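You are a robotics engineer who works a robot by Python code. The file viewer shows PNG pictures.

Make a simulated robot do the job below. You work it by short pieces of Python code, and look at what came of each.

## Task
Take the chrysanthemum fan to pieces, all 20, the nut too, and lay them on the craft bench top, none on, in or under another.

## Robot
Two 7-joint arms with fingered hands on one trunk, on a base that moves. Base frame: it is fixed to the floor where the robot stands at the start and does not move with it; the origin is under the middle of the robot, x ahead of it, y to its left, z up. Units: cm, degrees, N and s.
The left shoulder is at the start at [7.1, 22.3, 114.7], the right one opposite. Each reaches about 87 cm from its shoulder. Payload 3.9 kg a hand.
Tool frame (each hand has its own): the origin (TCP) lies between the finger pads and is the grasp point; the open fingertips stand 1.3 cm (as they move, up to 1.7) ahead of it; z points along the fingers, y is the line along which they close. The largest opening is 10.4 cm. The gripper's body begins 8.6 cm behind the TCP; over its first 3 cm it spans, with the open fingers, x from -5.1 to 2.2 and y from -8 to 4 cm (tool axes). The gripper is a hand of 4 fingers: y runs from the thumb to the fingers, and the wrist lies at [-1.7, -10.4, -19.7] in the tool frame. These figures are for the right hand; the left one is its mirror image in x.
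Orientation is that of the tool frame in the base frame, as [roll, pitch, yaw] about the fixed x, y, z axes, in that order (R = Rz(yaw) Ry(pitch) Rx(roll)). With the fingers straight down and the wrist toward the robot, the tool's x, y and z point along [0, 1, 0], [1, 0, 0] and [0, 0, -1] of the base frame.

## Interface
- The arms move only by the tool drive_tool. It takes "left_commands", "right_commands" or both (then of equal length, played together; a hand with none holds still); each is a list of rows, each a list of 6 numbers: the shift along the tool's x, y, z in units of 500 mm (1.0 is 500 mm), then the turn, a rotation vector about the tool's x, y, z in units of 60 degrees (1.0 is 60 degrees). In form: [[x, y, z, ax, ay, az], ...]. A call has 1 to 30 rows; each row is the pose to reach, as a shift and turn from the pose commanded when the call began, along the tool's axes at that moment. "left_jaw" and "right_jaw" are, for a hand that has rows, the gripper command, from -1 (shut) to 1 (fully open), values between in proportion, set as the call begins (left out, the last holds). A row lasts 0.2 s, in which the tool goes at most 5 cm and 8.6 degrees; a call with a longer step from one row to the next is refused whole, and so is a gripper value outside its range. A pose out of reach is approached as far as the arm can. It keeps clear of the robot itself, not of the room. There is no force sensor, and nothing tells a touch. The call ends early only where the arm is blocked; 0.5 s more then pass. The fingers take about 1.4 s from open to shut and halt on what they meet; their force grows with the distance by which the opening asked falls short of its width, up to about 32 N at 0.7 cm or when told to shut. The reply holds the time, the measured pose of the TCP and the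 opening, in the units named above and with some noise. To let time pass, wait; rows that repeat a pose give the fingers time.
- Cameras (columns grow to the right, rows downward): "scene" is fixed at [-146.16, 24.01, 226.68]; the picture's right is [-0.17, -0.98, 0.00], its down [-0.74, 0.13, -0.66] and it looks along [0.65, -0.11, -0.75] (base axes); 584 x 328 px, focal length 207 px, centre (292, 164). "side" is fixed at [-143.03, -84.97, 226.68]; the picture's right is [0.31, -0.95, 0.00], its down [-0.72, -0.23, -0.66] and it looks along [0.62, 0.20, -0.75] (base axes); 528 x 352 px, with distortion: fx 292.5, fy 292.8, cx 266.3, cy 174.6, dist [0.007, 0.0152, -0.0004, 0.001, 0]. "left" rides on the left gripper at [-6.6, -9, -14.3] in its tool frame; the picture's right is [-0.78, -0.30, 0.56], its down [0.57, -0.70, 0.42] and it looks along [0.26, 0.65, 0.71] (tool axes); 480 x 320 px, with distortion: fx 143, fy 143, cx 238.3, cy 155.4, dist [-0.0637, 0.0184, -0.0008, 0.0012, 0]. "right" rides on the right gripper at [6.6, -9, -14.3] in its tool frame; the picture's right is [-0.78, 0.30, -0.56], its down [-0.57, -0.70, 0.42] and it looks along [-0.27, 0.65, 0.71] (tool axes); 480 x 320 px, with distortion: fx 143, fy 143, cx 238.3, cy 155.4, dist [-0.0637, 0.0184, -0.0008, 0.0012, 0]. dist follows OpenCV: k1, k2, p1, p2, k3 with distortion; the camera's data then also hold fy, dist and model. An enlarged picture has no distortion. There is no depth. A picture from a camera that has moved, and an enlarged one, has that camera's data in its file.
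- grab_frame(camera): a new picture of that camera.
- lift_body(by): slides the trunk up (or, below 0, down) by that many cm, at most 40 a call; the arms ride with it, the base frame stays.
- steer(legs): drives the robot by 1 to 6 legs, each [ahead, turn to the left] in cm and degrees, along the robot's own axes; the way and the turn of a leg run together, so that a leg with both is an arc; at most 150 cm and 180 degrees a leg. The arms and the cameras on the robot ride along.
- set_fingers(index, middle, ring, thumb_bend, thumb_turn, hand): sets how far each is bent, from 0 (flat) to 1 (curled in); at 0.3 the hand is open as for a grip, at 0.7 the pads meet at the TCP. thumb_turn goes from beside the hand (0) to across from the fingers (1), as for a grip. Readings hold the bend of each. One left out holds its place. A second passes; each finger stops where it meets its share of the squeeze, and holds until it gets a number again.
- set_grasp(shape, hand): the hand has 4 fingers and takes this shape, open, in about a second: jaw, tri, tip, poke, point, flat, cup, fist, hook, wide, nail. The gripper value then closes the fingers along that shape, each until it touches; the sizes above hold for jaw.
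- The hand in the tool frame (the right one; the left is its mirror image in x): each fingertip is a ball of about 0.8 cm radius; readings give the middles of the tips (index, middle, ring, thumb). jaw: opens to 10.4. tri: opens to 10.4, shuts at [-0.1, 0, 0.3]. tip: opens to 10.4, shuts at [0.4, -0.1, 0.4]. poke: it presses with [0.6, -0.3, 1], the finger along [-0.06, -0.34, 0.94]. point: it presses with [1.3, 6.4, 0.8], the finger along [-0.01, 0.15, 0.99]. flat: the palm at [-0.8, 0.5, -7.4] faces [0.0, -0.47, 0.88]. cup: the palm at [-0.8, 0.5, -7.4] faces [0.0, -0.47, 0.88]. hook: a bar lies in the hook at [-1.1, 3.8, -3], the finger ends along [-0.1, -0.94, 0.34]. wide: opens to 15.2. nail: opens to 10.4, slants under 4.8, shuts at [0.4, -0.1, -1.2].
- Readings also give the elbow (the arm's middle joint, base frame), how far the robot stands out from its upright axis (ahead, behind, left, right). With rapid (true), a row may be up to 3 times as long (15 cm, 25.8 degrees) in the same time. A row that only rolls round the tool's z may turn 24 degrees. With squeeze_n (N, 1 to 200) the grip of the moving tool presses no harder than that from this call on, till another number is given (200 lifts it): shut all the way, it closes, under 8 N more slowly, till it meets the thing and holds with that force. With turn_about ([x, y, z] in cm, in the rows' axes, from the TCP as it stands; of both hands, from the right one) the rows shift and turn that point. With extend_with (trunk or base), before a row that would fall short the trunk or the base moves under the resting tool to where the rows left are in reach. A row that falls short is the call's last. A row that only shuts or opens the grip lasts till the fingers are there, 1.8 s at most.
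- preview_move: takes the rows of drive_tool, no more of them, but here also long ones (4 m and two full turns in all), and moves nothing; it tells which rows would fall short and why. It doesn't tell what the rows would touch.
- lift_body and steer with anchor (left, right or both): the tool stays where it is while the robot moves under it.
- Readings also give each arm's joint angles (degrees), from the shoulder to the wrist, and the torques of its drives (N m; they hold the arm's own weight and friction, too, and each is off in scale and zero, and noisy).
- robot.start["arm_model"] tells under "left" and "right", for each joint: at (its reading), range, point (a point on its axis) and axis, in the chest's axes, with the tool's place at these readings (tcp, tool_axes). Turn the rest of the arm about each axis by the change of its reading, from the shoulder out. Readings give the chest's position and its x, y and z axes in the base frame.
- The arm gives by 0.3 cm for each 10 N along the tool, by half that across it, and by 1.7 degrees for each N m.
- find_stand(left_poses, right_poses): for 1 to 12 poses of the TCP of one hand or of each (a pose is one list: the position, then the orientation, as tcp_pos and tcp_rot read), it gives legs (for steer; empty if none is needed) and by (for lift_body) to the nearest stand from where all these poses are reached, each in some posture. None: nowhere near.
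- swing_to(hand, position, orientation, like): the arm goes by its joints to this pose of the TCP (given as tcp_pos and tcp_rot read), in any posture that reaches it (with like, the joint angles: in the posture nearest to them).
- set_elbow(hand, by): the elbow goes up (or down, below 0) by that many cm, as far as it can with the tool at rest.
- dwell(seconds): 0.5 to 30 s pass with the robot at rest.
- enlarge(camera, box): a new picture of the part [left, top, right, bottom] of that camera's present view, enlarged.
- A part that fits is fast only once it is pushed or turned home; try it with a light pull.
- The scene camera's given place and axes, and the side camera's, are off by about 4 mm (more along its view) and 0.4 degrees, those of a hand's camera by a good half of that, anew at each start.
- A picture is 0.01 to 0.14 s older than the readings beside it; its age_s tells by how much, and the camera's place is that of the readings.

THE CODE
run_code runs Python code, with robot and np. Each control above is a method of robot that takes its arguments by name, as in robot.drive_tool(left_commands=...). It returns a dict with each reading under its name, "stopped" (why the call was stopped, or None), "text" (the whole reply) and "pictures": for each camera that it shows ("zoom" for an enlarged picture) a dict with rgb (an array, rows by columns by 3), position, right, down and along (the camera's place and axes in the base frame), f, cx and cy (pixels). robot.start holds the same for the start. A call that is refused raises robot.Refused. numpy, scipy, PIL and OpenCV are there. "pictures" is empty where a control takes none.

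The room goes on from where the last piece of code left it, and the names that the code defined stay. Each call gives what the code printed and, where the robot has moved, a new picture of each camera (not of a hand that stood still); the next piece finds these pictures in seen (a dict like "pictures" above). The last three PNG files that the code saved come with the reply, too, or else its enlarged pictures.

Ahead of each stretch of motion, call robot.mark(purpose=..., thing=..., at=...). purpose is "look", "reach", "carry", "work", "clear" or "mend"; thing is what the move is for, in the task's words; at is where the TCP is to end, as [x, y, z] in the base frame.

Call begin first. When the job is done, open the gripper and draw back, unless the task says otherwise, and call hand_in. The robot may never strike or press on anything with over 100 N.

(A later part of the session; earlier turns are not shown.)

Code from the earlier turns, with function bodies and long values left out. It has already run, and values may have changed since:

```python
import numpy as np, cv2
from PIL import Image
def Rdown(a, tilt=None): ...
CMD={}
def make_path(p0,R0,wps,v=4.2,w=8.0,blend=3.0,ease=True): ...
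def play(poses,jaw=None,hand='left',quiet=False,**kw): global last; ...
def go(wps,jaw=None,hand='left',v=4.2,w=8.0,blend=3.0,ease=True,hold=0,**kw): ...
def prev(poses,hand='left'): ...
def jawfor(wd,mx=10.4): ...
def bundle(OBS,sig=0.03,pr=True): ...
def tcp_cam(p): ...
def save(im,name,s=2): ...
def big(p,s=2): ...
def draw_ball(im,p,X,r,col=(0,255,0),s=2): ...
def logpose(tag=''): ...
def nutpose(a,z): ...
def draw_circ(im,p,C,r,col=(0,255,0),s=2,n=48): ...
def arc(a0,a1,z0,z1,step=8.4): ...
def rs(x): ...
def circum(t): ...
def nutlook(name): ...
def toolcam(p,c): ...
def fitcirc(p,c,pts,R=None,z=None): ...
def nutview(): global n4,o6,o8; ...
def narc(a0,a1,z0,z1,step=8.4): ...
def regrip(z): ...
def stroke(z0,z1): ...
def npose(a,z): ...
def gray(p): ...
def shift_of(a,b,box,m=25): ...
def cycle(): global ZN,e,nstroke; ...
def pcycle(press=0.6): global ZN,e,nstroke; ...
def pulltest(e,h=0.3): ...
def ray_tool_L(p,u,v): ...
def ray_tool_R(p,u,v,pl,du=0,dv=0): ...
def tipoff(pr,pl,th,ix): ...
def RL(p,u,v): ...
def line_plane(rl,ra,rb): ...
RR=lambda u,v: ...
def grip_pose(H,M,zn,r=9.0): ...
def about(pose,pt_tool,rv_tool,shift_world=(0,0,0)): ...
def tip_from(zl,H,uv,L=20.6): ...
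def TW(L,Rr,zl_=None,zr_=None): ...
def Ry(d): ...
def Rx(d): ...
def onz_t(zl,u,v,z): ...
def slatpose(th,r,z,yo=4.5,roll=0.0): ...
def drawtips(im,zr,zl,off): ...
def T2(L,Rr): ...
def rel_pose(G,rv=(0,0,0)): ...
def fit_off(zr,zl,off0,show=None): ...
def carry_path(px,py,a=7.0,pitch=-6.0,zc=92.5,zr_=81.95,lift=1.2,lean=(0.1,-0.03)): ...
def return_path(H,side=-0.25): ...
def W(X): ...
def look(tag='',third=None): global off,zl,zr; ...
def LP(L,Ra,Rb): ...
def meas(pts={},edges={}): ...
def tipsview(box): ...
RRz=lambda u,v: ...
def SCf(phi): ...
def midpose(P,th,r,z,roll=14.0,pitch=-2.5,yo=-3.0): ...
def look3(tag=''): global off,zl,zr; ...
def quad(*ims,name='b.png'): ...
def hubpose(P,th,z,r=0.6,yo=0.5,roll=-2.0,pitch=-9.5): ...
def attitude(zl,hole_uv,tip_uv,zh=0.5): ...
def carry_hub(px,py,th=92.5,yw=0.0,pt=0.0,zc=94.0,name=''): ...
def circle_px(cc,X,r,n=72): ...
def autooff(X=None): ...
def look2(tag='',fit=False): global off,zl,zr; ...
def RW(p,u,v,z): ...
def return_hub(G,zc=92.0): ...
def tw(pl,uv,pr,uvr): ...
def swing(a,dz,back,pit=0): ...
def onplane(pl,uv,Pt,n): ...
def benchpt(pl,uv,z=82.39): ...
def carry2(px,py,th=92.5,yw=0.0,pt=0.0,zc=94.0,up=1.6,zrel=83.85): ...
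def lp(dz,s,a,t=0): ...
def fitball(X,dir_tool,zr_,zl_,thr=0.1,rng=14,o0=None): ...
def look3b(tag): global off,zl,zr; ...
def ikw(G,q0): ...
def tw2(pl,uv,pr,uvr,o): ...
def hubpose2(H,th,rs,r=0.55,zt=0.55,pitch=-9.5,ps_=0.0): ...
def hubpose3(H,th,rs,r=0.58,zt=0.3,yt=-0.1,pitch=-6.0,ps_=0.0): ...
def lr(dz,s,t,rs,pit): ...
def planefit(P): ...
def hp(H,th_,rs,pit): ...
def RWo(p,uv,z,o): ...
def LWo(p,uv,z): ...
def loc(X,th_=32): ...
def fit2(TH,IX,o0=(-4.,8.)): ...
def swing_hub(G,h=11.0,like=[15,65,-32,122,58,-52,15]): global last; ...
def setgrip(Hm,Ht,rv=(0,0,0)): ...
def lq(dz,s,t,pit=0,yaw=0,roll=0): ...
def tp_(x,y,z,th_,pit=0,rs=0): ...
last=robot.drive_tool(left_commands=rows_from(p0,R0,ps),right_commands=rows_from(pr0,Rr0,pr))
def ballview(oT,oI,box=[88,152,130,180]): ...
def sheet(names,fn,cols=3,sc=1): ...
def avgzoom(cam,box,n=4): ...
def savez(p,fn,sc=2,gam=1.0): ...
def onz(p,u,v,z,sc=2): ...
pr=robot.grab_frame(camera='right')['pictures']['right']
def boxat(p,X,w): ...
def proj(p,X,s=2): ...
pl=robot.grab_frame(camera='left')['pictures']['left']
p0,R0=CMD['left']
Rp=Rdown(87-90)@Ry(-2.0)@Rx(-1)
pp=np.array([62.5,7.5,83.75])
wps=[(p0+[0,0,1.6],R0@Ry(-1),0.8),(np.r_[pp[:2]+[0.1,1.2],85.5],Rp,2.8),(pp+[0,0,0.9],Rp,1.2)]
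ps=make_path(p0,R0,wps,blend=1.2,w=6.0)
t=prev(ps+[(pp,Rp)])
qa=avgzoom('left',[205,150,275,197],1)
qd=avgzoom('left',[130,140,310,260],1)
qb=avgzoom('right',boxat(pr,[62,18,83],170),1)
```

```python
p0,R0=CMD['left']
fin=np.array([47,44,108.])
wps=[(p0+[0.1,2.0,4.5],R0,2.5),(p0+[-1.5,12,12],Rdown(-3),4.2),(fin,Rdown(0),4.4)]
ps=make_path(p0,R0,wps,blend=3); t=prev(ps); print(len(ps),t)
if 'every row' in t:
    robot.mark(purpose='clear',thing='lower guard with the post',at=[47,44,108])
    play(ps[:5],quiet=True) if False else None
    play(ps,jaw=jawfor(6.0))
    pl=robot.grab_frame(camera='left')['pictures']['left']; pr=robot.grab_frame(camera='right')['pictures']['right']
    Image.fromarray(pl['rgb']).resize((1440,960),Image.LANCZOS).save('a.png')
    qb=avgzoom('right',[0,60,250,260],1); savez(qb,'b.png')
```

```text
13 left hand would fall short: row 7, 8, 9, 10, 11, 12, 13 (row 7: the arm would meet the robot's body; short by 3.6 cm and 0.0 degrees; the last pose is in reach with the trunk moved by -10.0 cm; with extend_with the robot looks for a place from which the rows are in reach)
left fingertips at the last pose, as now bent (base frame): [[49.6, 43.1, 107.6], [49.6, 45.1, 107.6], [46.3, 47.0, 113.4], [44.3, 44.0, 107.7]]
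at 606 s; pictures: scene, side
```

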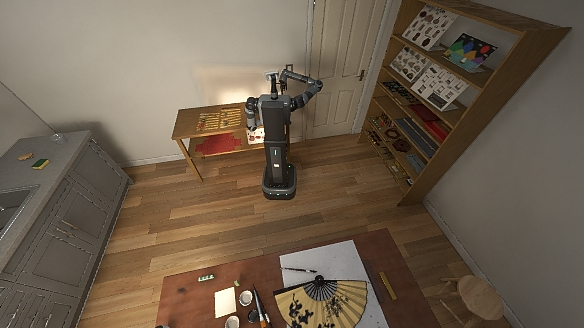

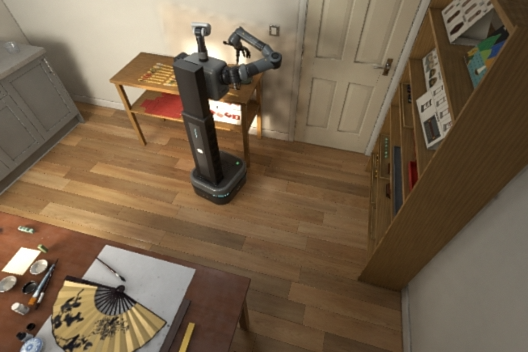

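```python
cands={}
for nm,fin,Rf in (('a',[62,45,104],Rdown(0)),('b',[64,48,104],Rdown(0)@Rx(-15)),('c',[60,50,104],Rdown(10)@Rx(-20)),('d',[58,52,106],Rdown(10)@Rx(-25)),('e',[66,45,102],Rdown(0)),('f',[60,50,104],Rdown(10)@Rx(20))):
    fin=np.array(fin,float)
    wps=[(p0+[0.1,2.0,4.5],R0,2.5),(p0+[1.5,12,10],Rdown(-3),4.2),(fin,Rf,4.4)]
    ps=make_path(p0,R0,wps,blend=3); t=prev(ps); cands[nm]=ps; print(nm,len(ps),Rf[:,2].round(2),t.split('\n')[0][:200])
print(last['text'][:1500])
```

```text
a 12 [ 0.  0. -1.] left hand would fall short: row 9, 10, 11, 12 (row 9: the arm would meet the robot's body; short by 4.3 cm and 0.0 degrees; another posture of the arm reaches the last pose; with extend_with the robot
b 13 [ 0.26  0.   -0.97] left hand would fall short: row 8, 9, 10, 11, 12, 13 (row 8: the arm would meet the robot's body; short by 1.1 cm and 1.0 degrees; another posture of the arm reaches the last pose; with extend_with th
c 14 [ 0.34  0.06 -0.94] left hand would fall short: row 8, 9, 10, 11, 12, 13, 14 (row 8: the arm would meet the robot's body; short by 1.6 cm and 1.0 degrees; another posture of the arm reaches the last pose; with extend_wit
d 14 [ 0.42  0.07 -0.91] left hand would fall short: row 8, 9, 10, 11, 12, 13, 14 (row 8: the arm would meet the robot's body; short by 4.2 cm and 3.0 degrees; another posture of the arm reaches the last pose; with extend_wit
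e 12 [ 0.  0. -1.] every row is in reach
f 14 [-0.34 -0.06 -0.94] left hand would fall short: row 9, 10, 11, 12, 13, 14 (row 9: joint 4, 6 at its end (1 is at the shoulder); short by 1.1 cm and 1.0 degrees; another posture of the arm reaches the last pose; with exte
clock: 605.8
left_tcp_pos: [62.47, 7.48, 83.67]
left_tcp_rot: [178.9, 2.5, 86.8]
left_gripper_width: 3.55
left_shape: tri
left_bend: [0.56, 0.56, 0.95, 0.57, 1.0]
left_fingertips: [[-0.96, 2.62, 0.35], [1.08, 2.61, 0.42], [2.93, -0.67, -5.35], [-0.03, -2.73, 0.35]]
left_joint angles: [2.4, 12.7, -46.8, 116.5, -20.3, -85.7, 56.8]
left_joint torques: [6.43, -2.71, 2.86, 5.29, -1.33, 0.36, -0.03]
left_elbow: [32.39, 36.96, 91.88]
right_tcp_pos: [58.0, -0.08, 112.34]
right_tcp_rot: [180.0, 0.0, 78.4]
right_gripper_width: 10.38
right_shape: jaw
right_bend: [0.3, 0.3, 0.3, 0.3, 0.98]
right_fingertips: [[1.22, 5.87, 0.22], [-1.12, 5.98, 0.41], [-3.49, 5.91, 0.04], [-0.05, -5.99, 0.12]]
right_joint angles: [81.7, 60.9, -50.1, 124.9, -109.3, 97.8, -103.1]
right_joint torques: [15.29, 4.23, 5.68, -3.48, -0.04, -0.18, 0.07]
right_elbow: [39.16, -32.37, 126.4]
left joints allow a turn about the tool's z of: [270.0, -40.0]
trunk travel left (down, up): [-65.9, 28.1]
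robot x, y, heading: [16.43, 13.22, -11.7]
stands out: [52.2, 24.2, 33.6, 46.7]
chest position: [16.45, 12.89, 120.58]
chest axes: [[0.9794, -0.2019, -0.0001], [0.2019, 0.9794, 0.0], [0.0001, -0.0001, 1.0]]
at 606 s; pictures: scene, side
```

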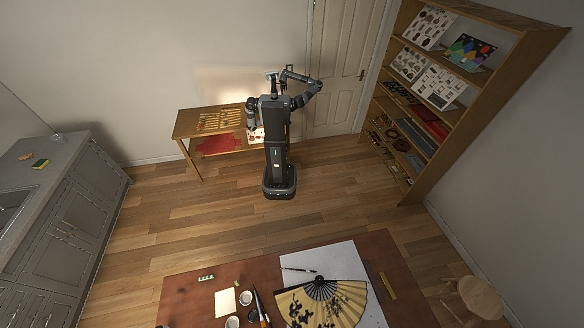

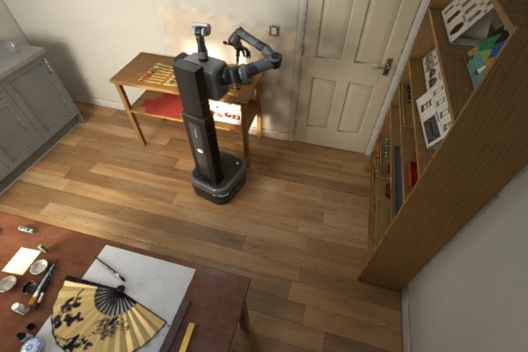

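```python
robot.mark(purpose='clear',thing='lower guard with the post',at=[66,45,102])
play(cands['e'],jaw=1.0)
pl=robot.grab_frame(camera='left')['pictures']['left']; pr=robot.grab_frame(camera='right')['pictures']['right']
Image.fromarray(pl['rgb']).resize((1440,960),Image.LANCZOS).save('a.png')
qb=avgzoom('right',[0,60,250,260],1); savez(qb,'b.png')
ps_=robot.grab_frame(camera='scene')['pictures']['scene']
qs=avgzoom('scene',[170,90,290,158],2); savez(qs,'c.png')
```

```text
t 608.6 stop None pos [66.0, 45.23, 102.27] rot [179.9, 0.1, 89.7] w 9.63 tips [[-1.28, 5.46, 0.41], [1.16, 5.93, 0.44], [2.93, -0.67, -5.35], [0.01, -5.94, 0.16]] q [3.4, 20.5, 26.4, 139.2, 25.1, -110.6, 6.9] cz 120.56
at 610 s; pictures: scene, left, side, a.png, b.png, c.png
```

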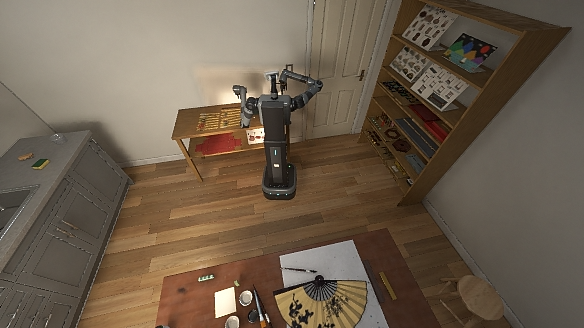

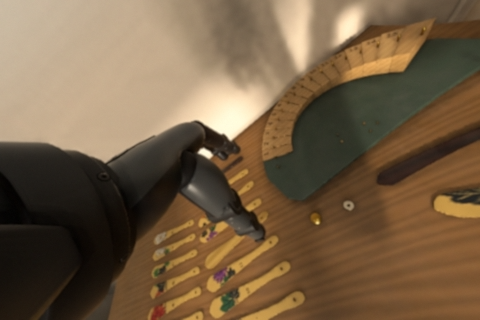

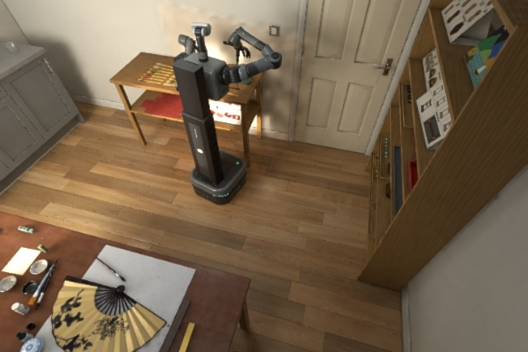

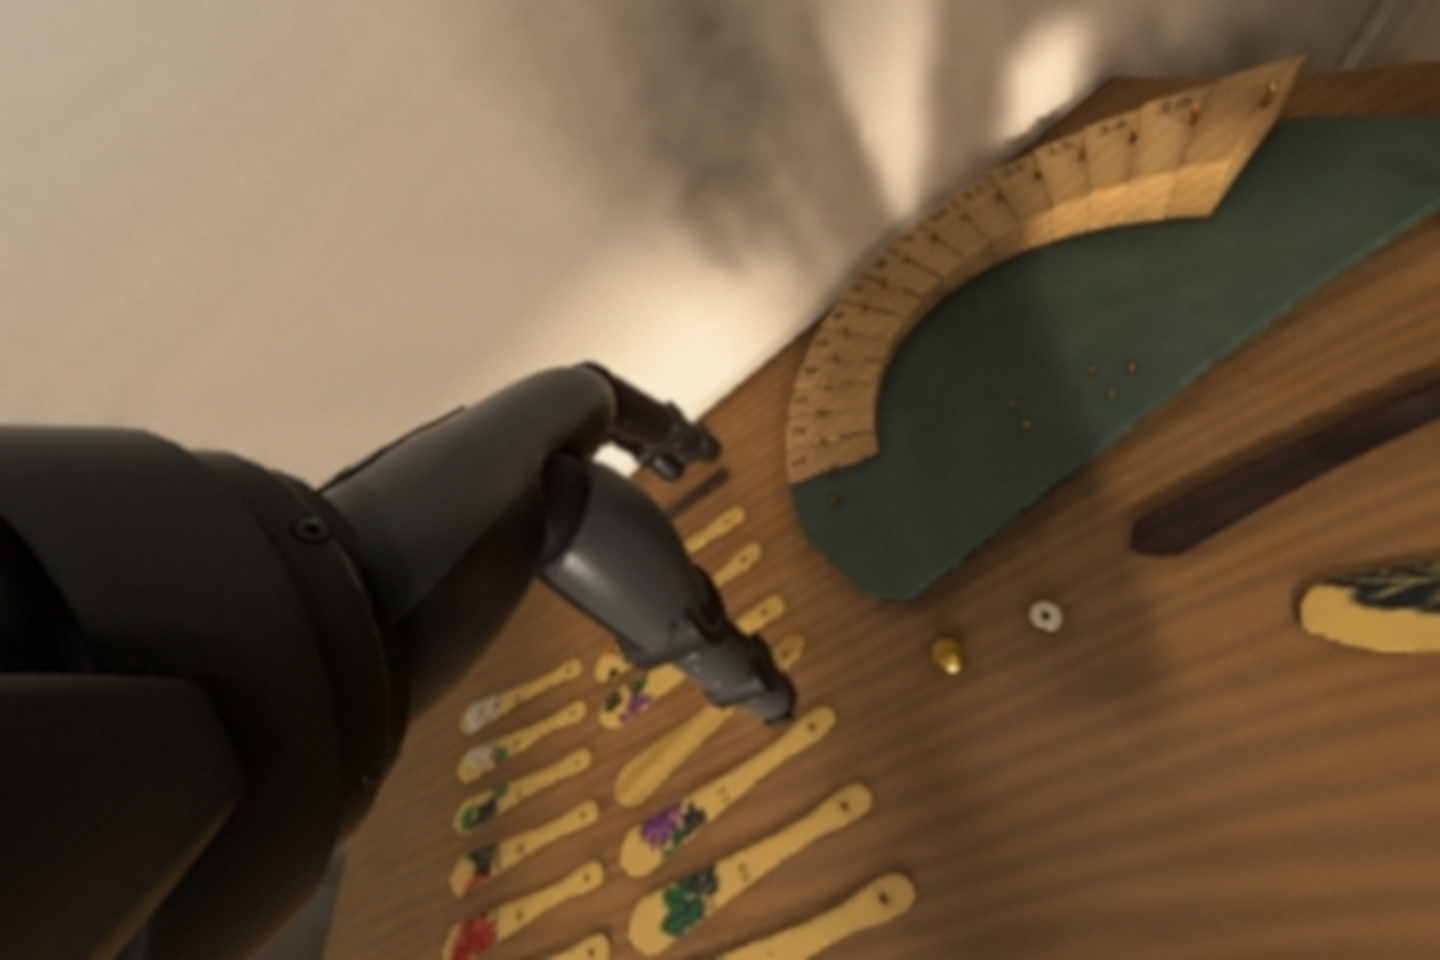

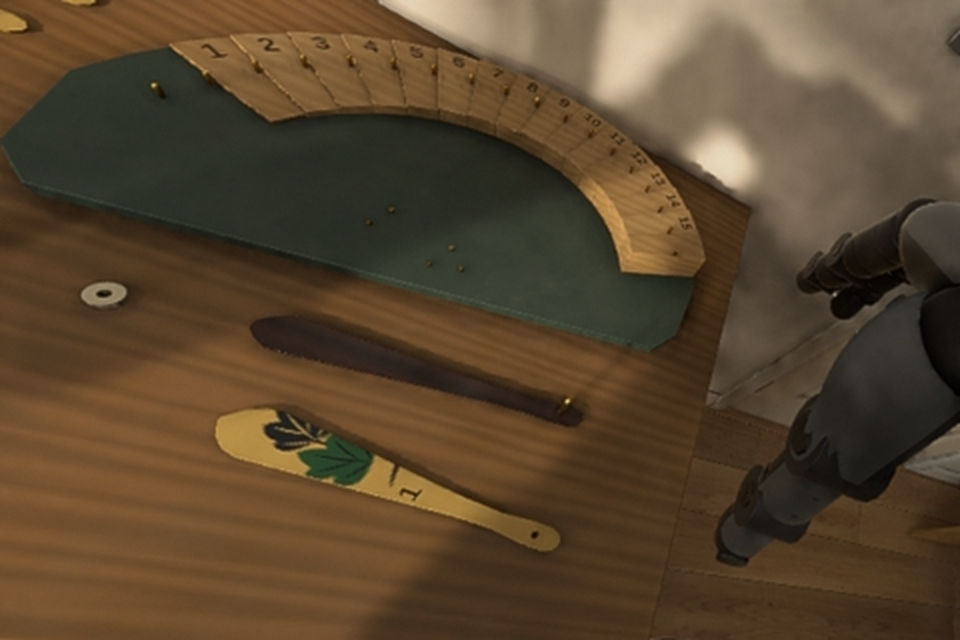

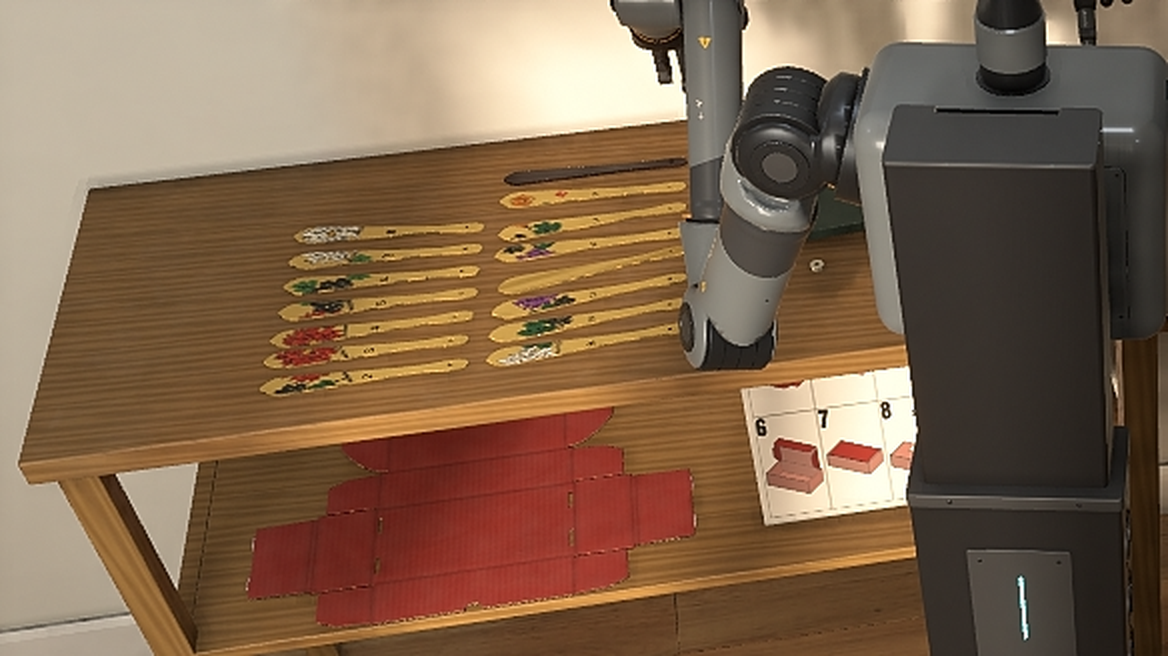

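```python
qa=avgzoom('left',[296,196,362,240],3); savez(qa,'a.png',gam=0.8)
qb=avgzoom('left',[130,200,310,320],3); savez(qb,'b.png')
qs=avgzoom('scene',[194,103,246,133],3); savez(qs,'c.png')
```

```text
at 614 s; pictures: a.png, b.png, c.png
```

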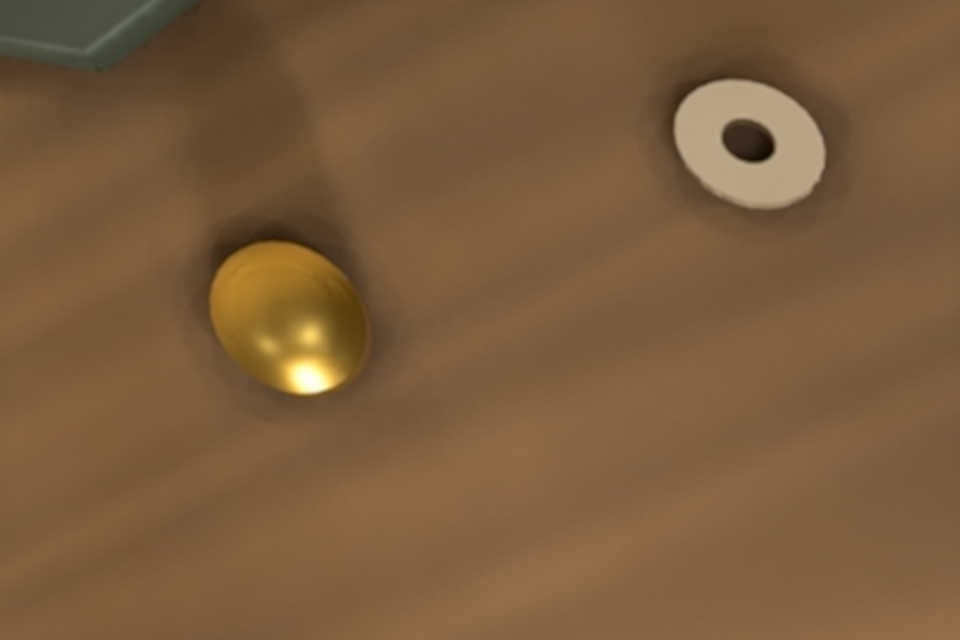

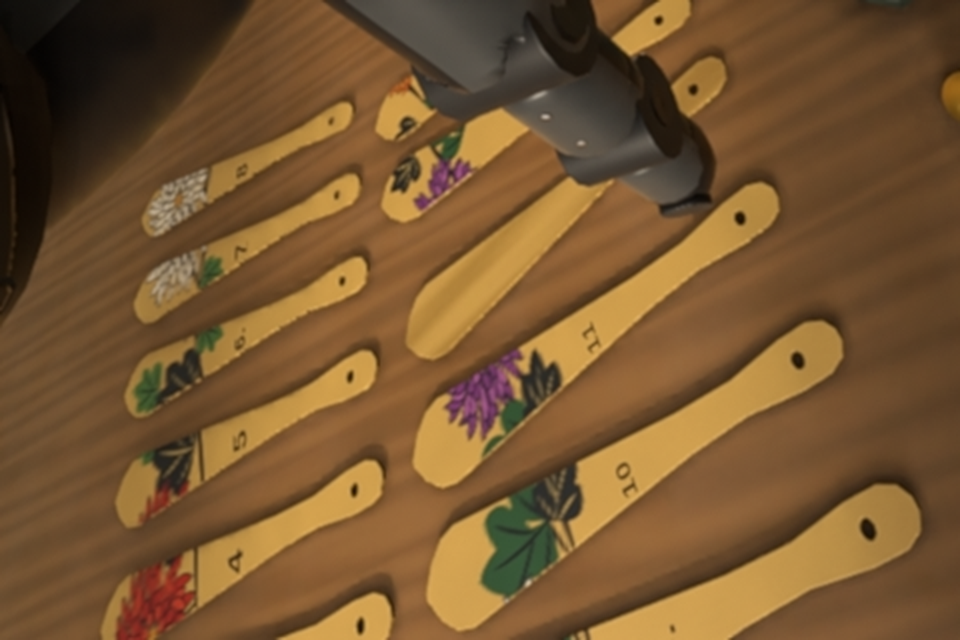

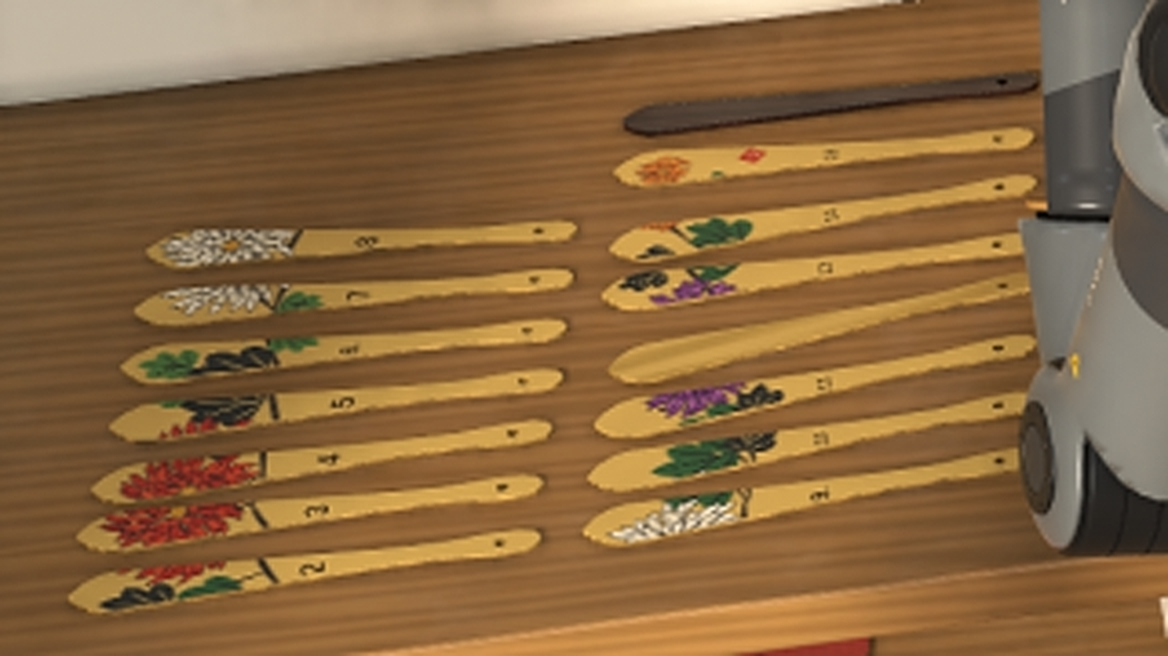

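Request:
hand_in()

```text
Handed in.
```

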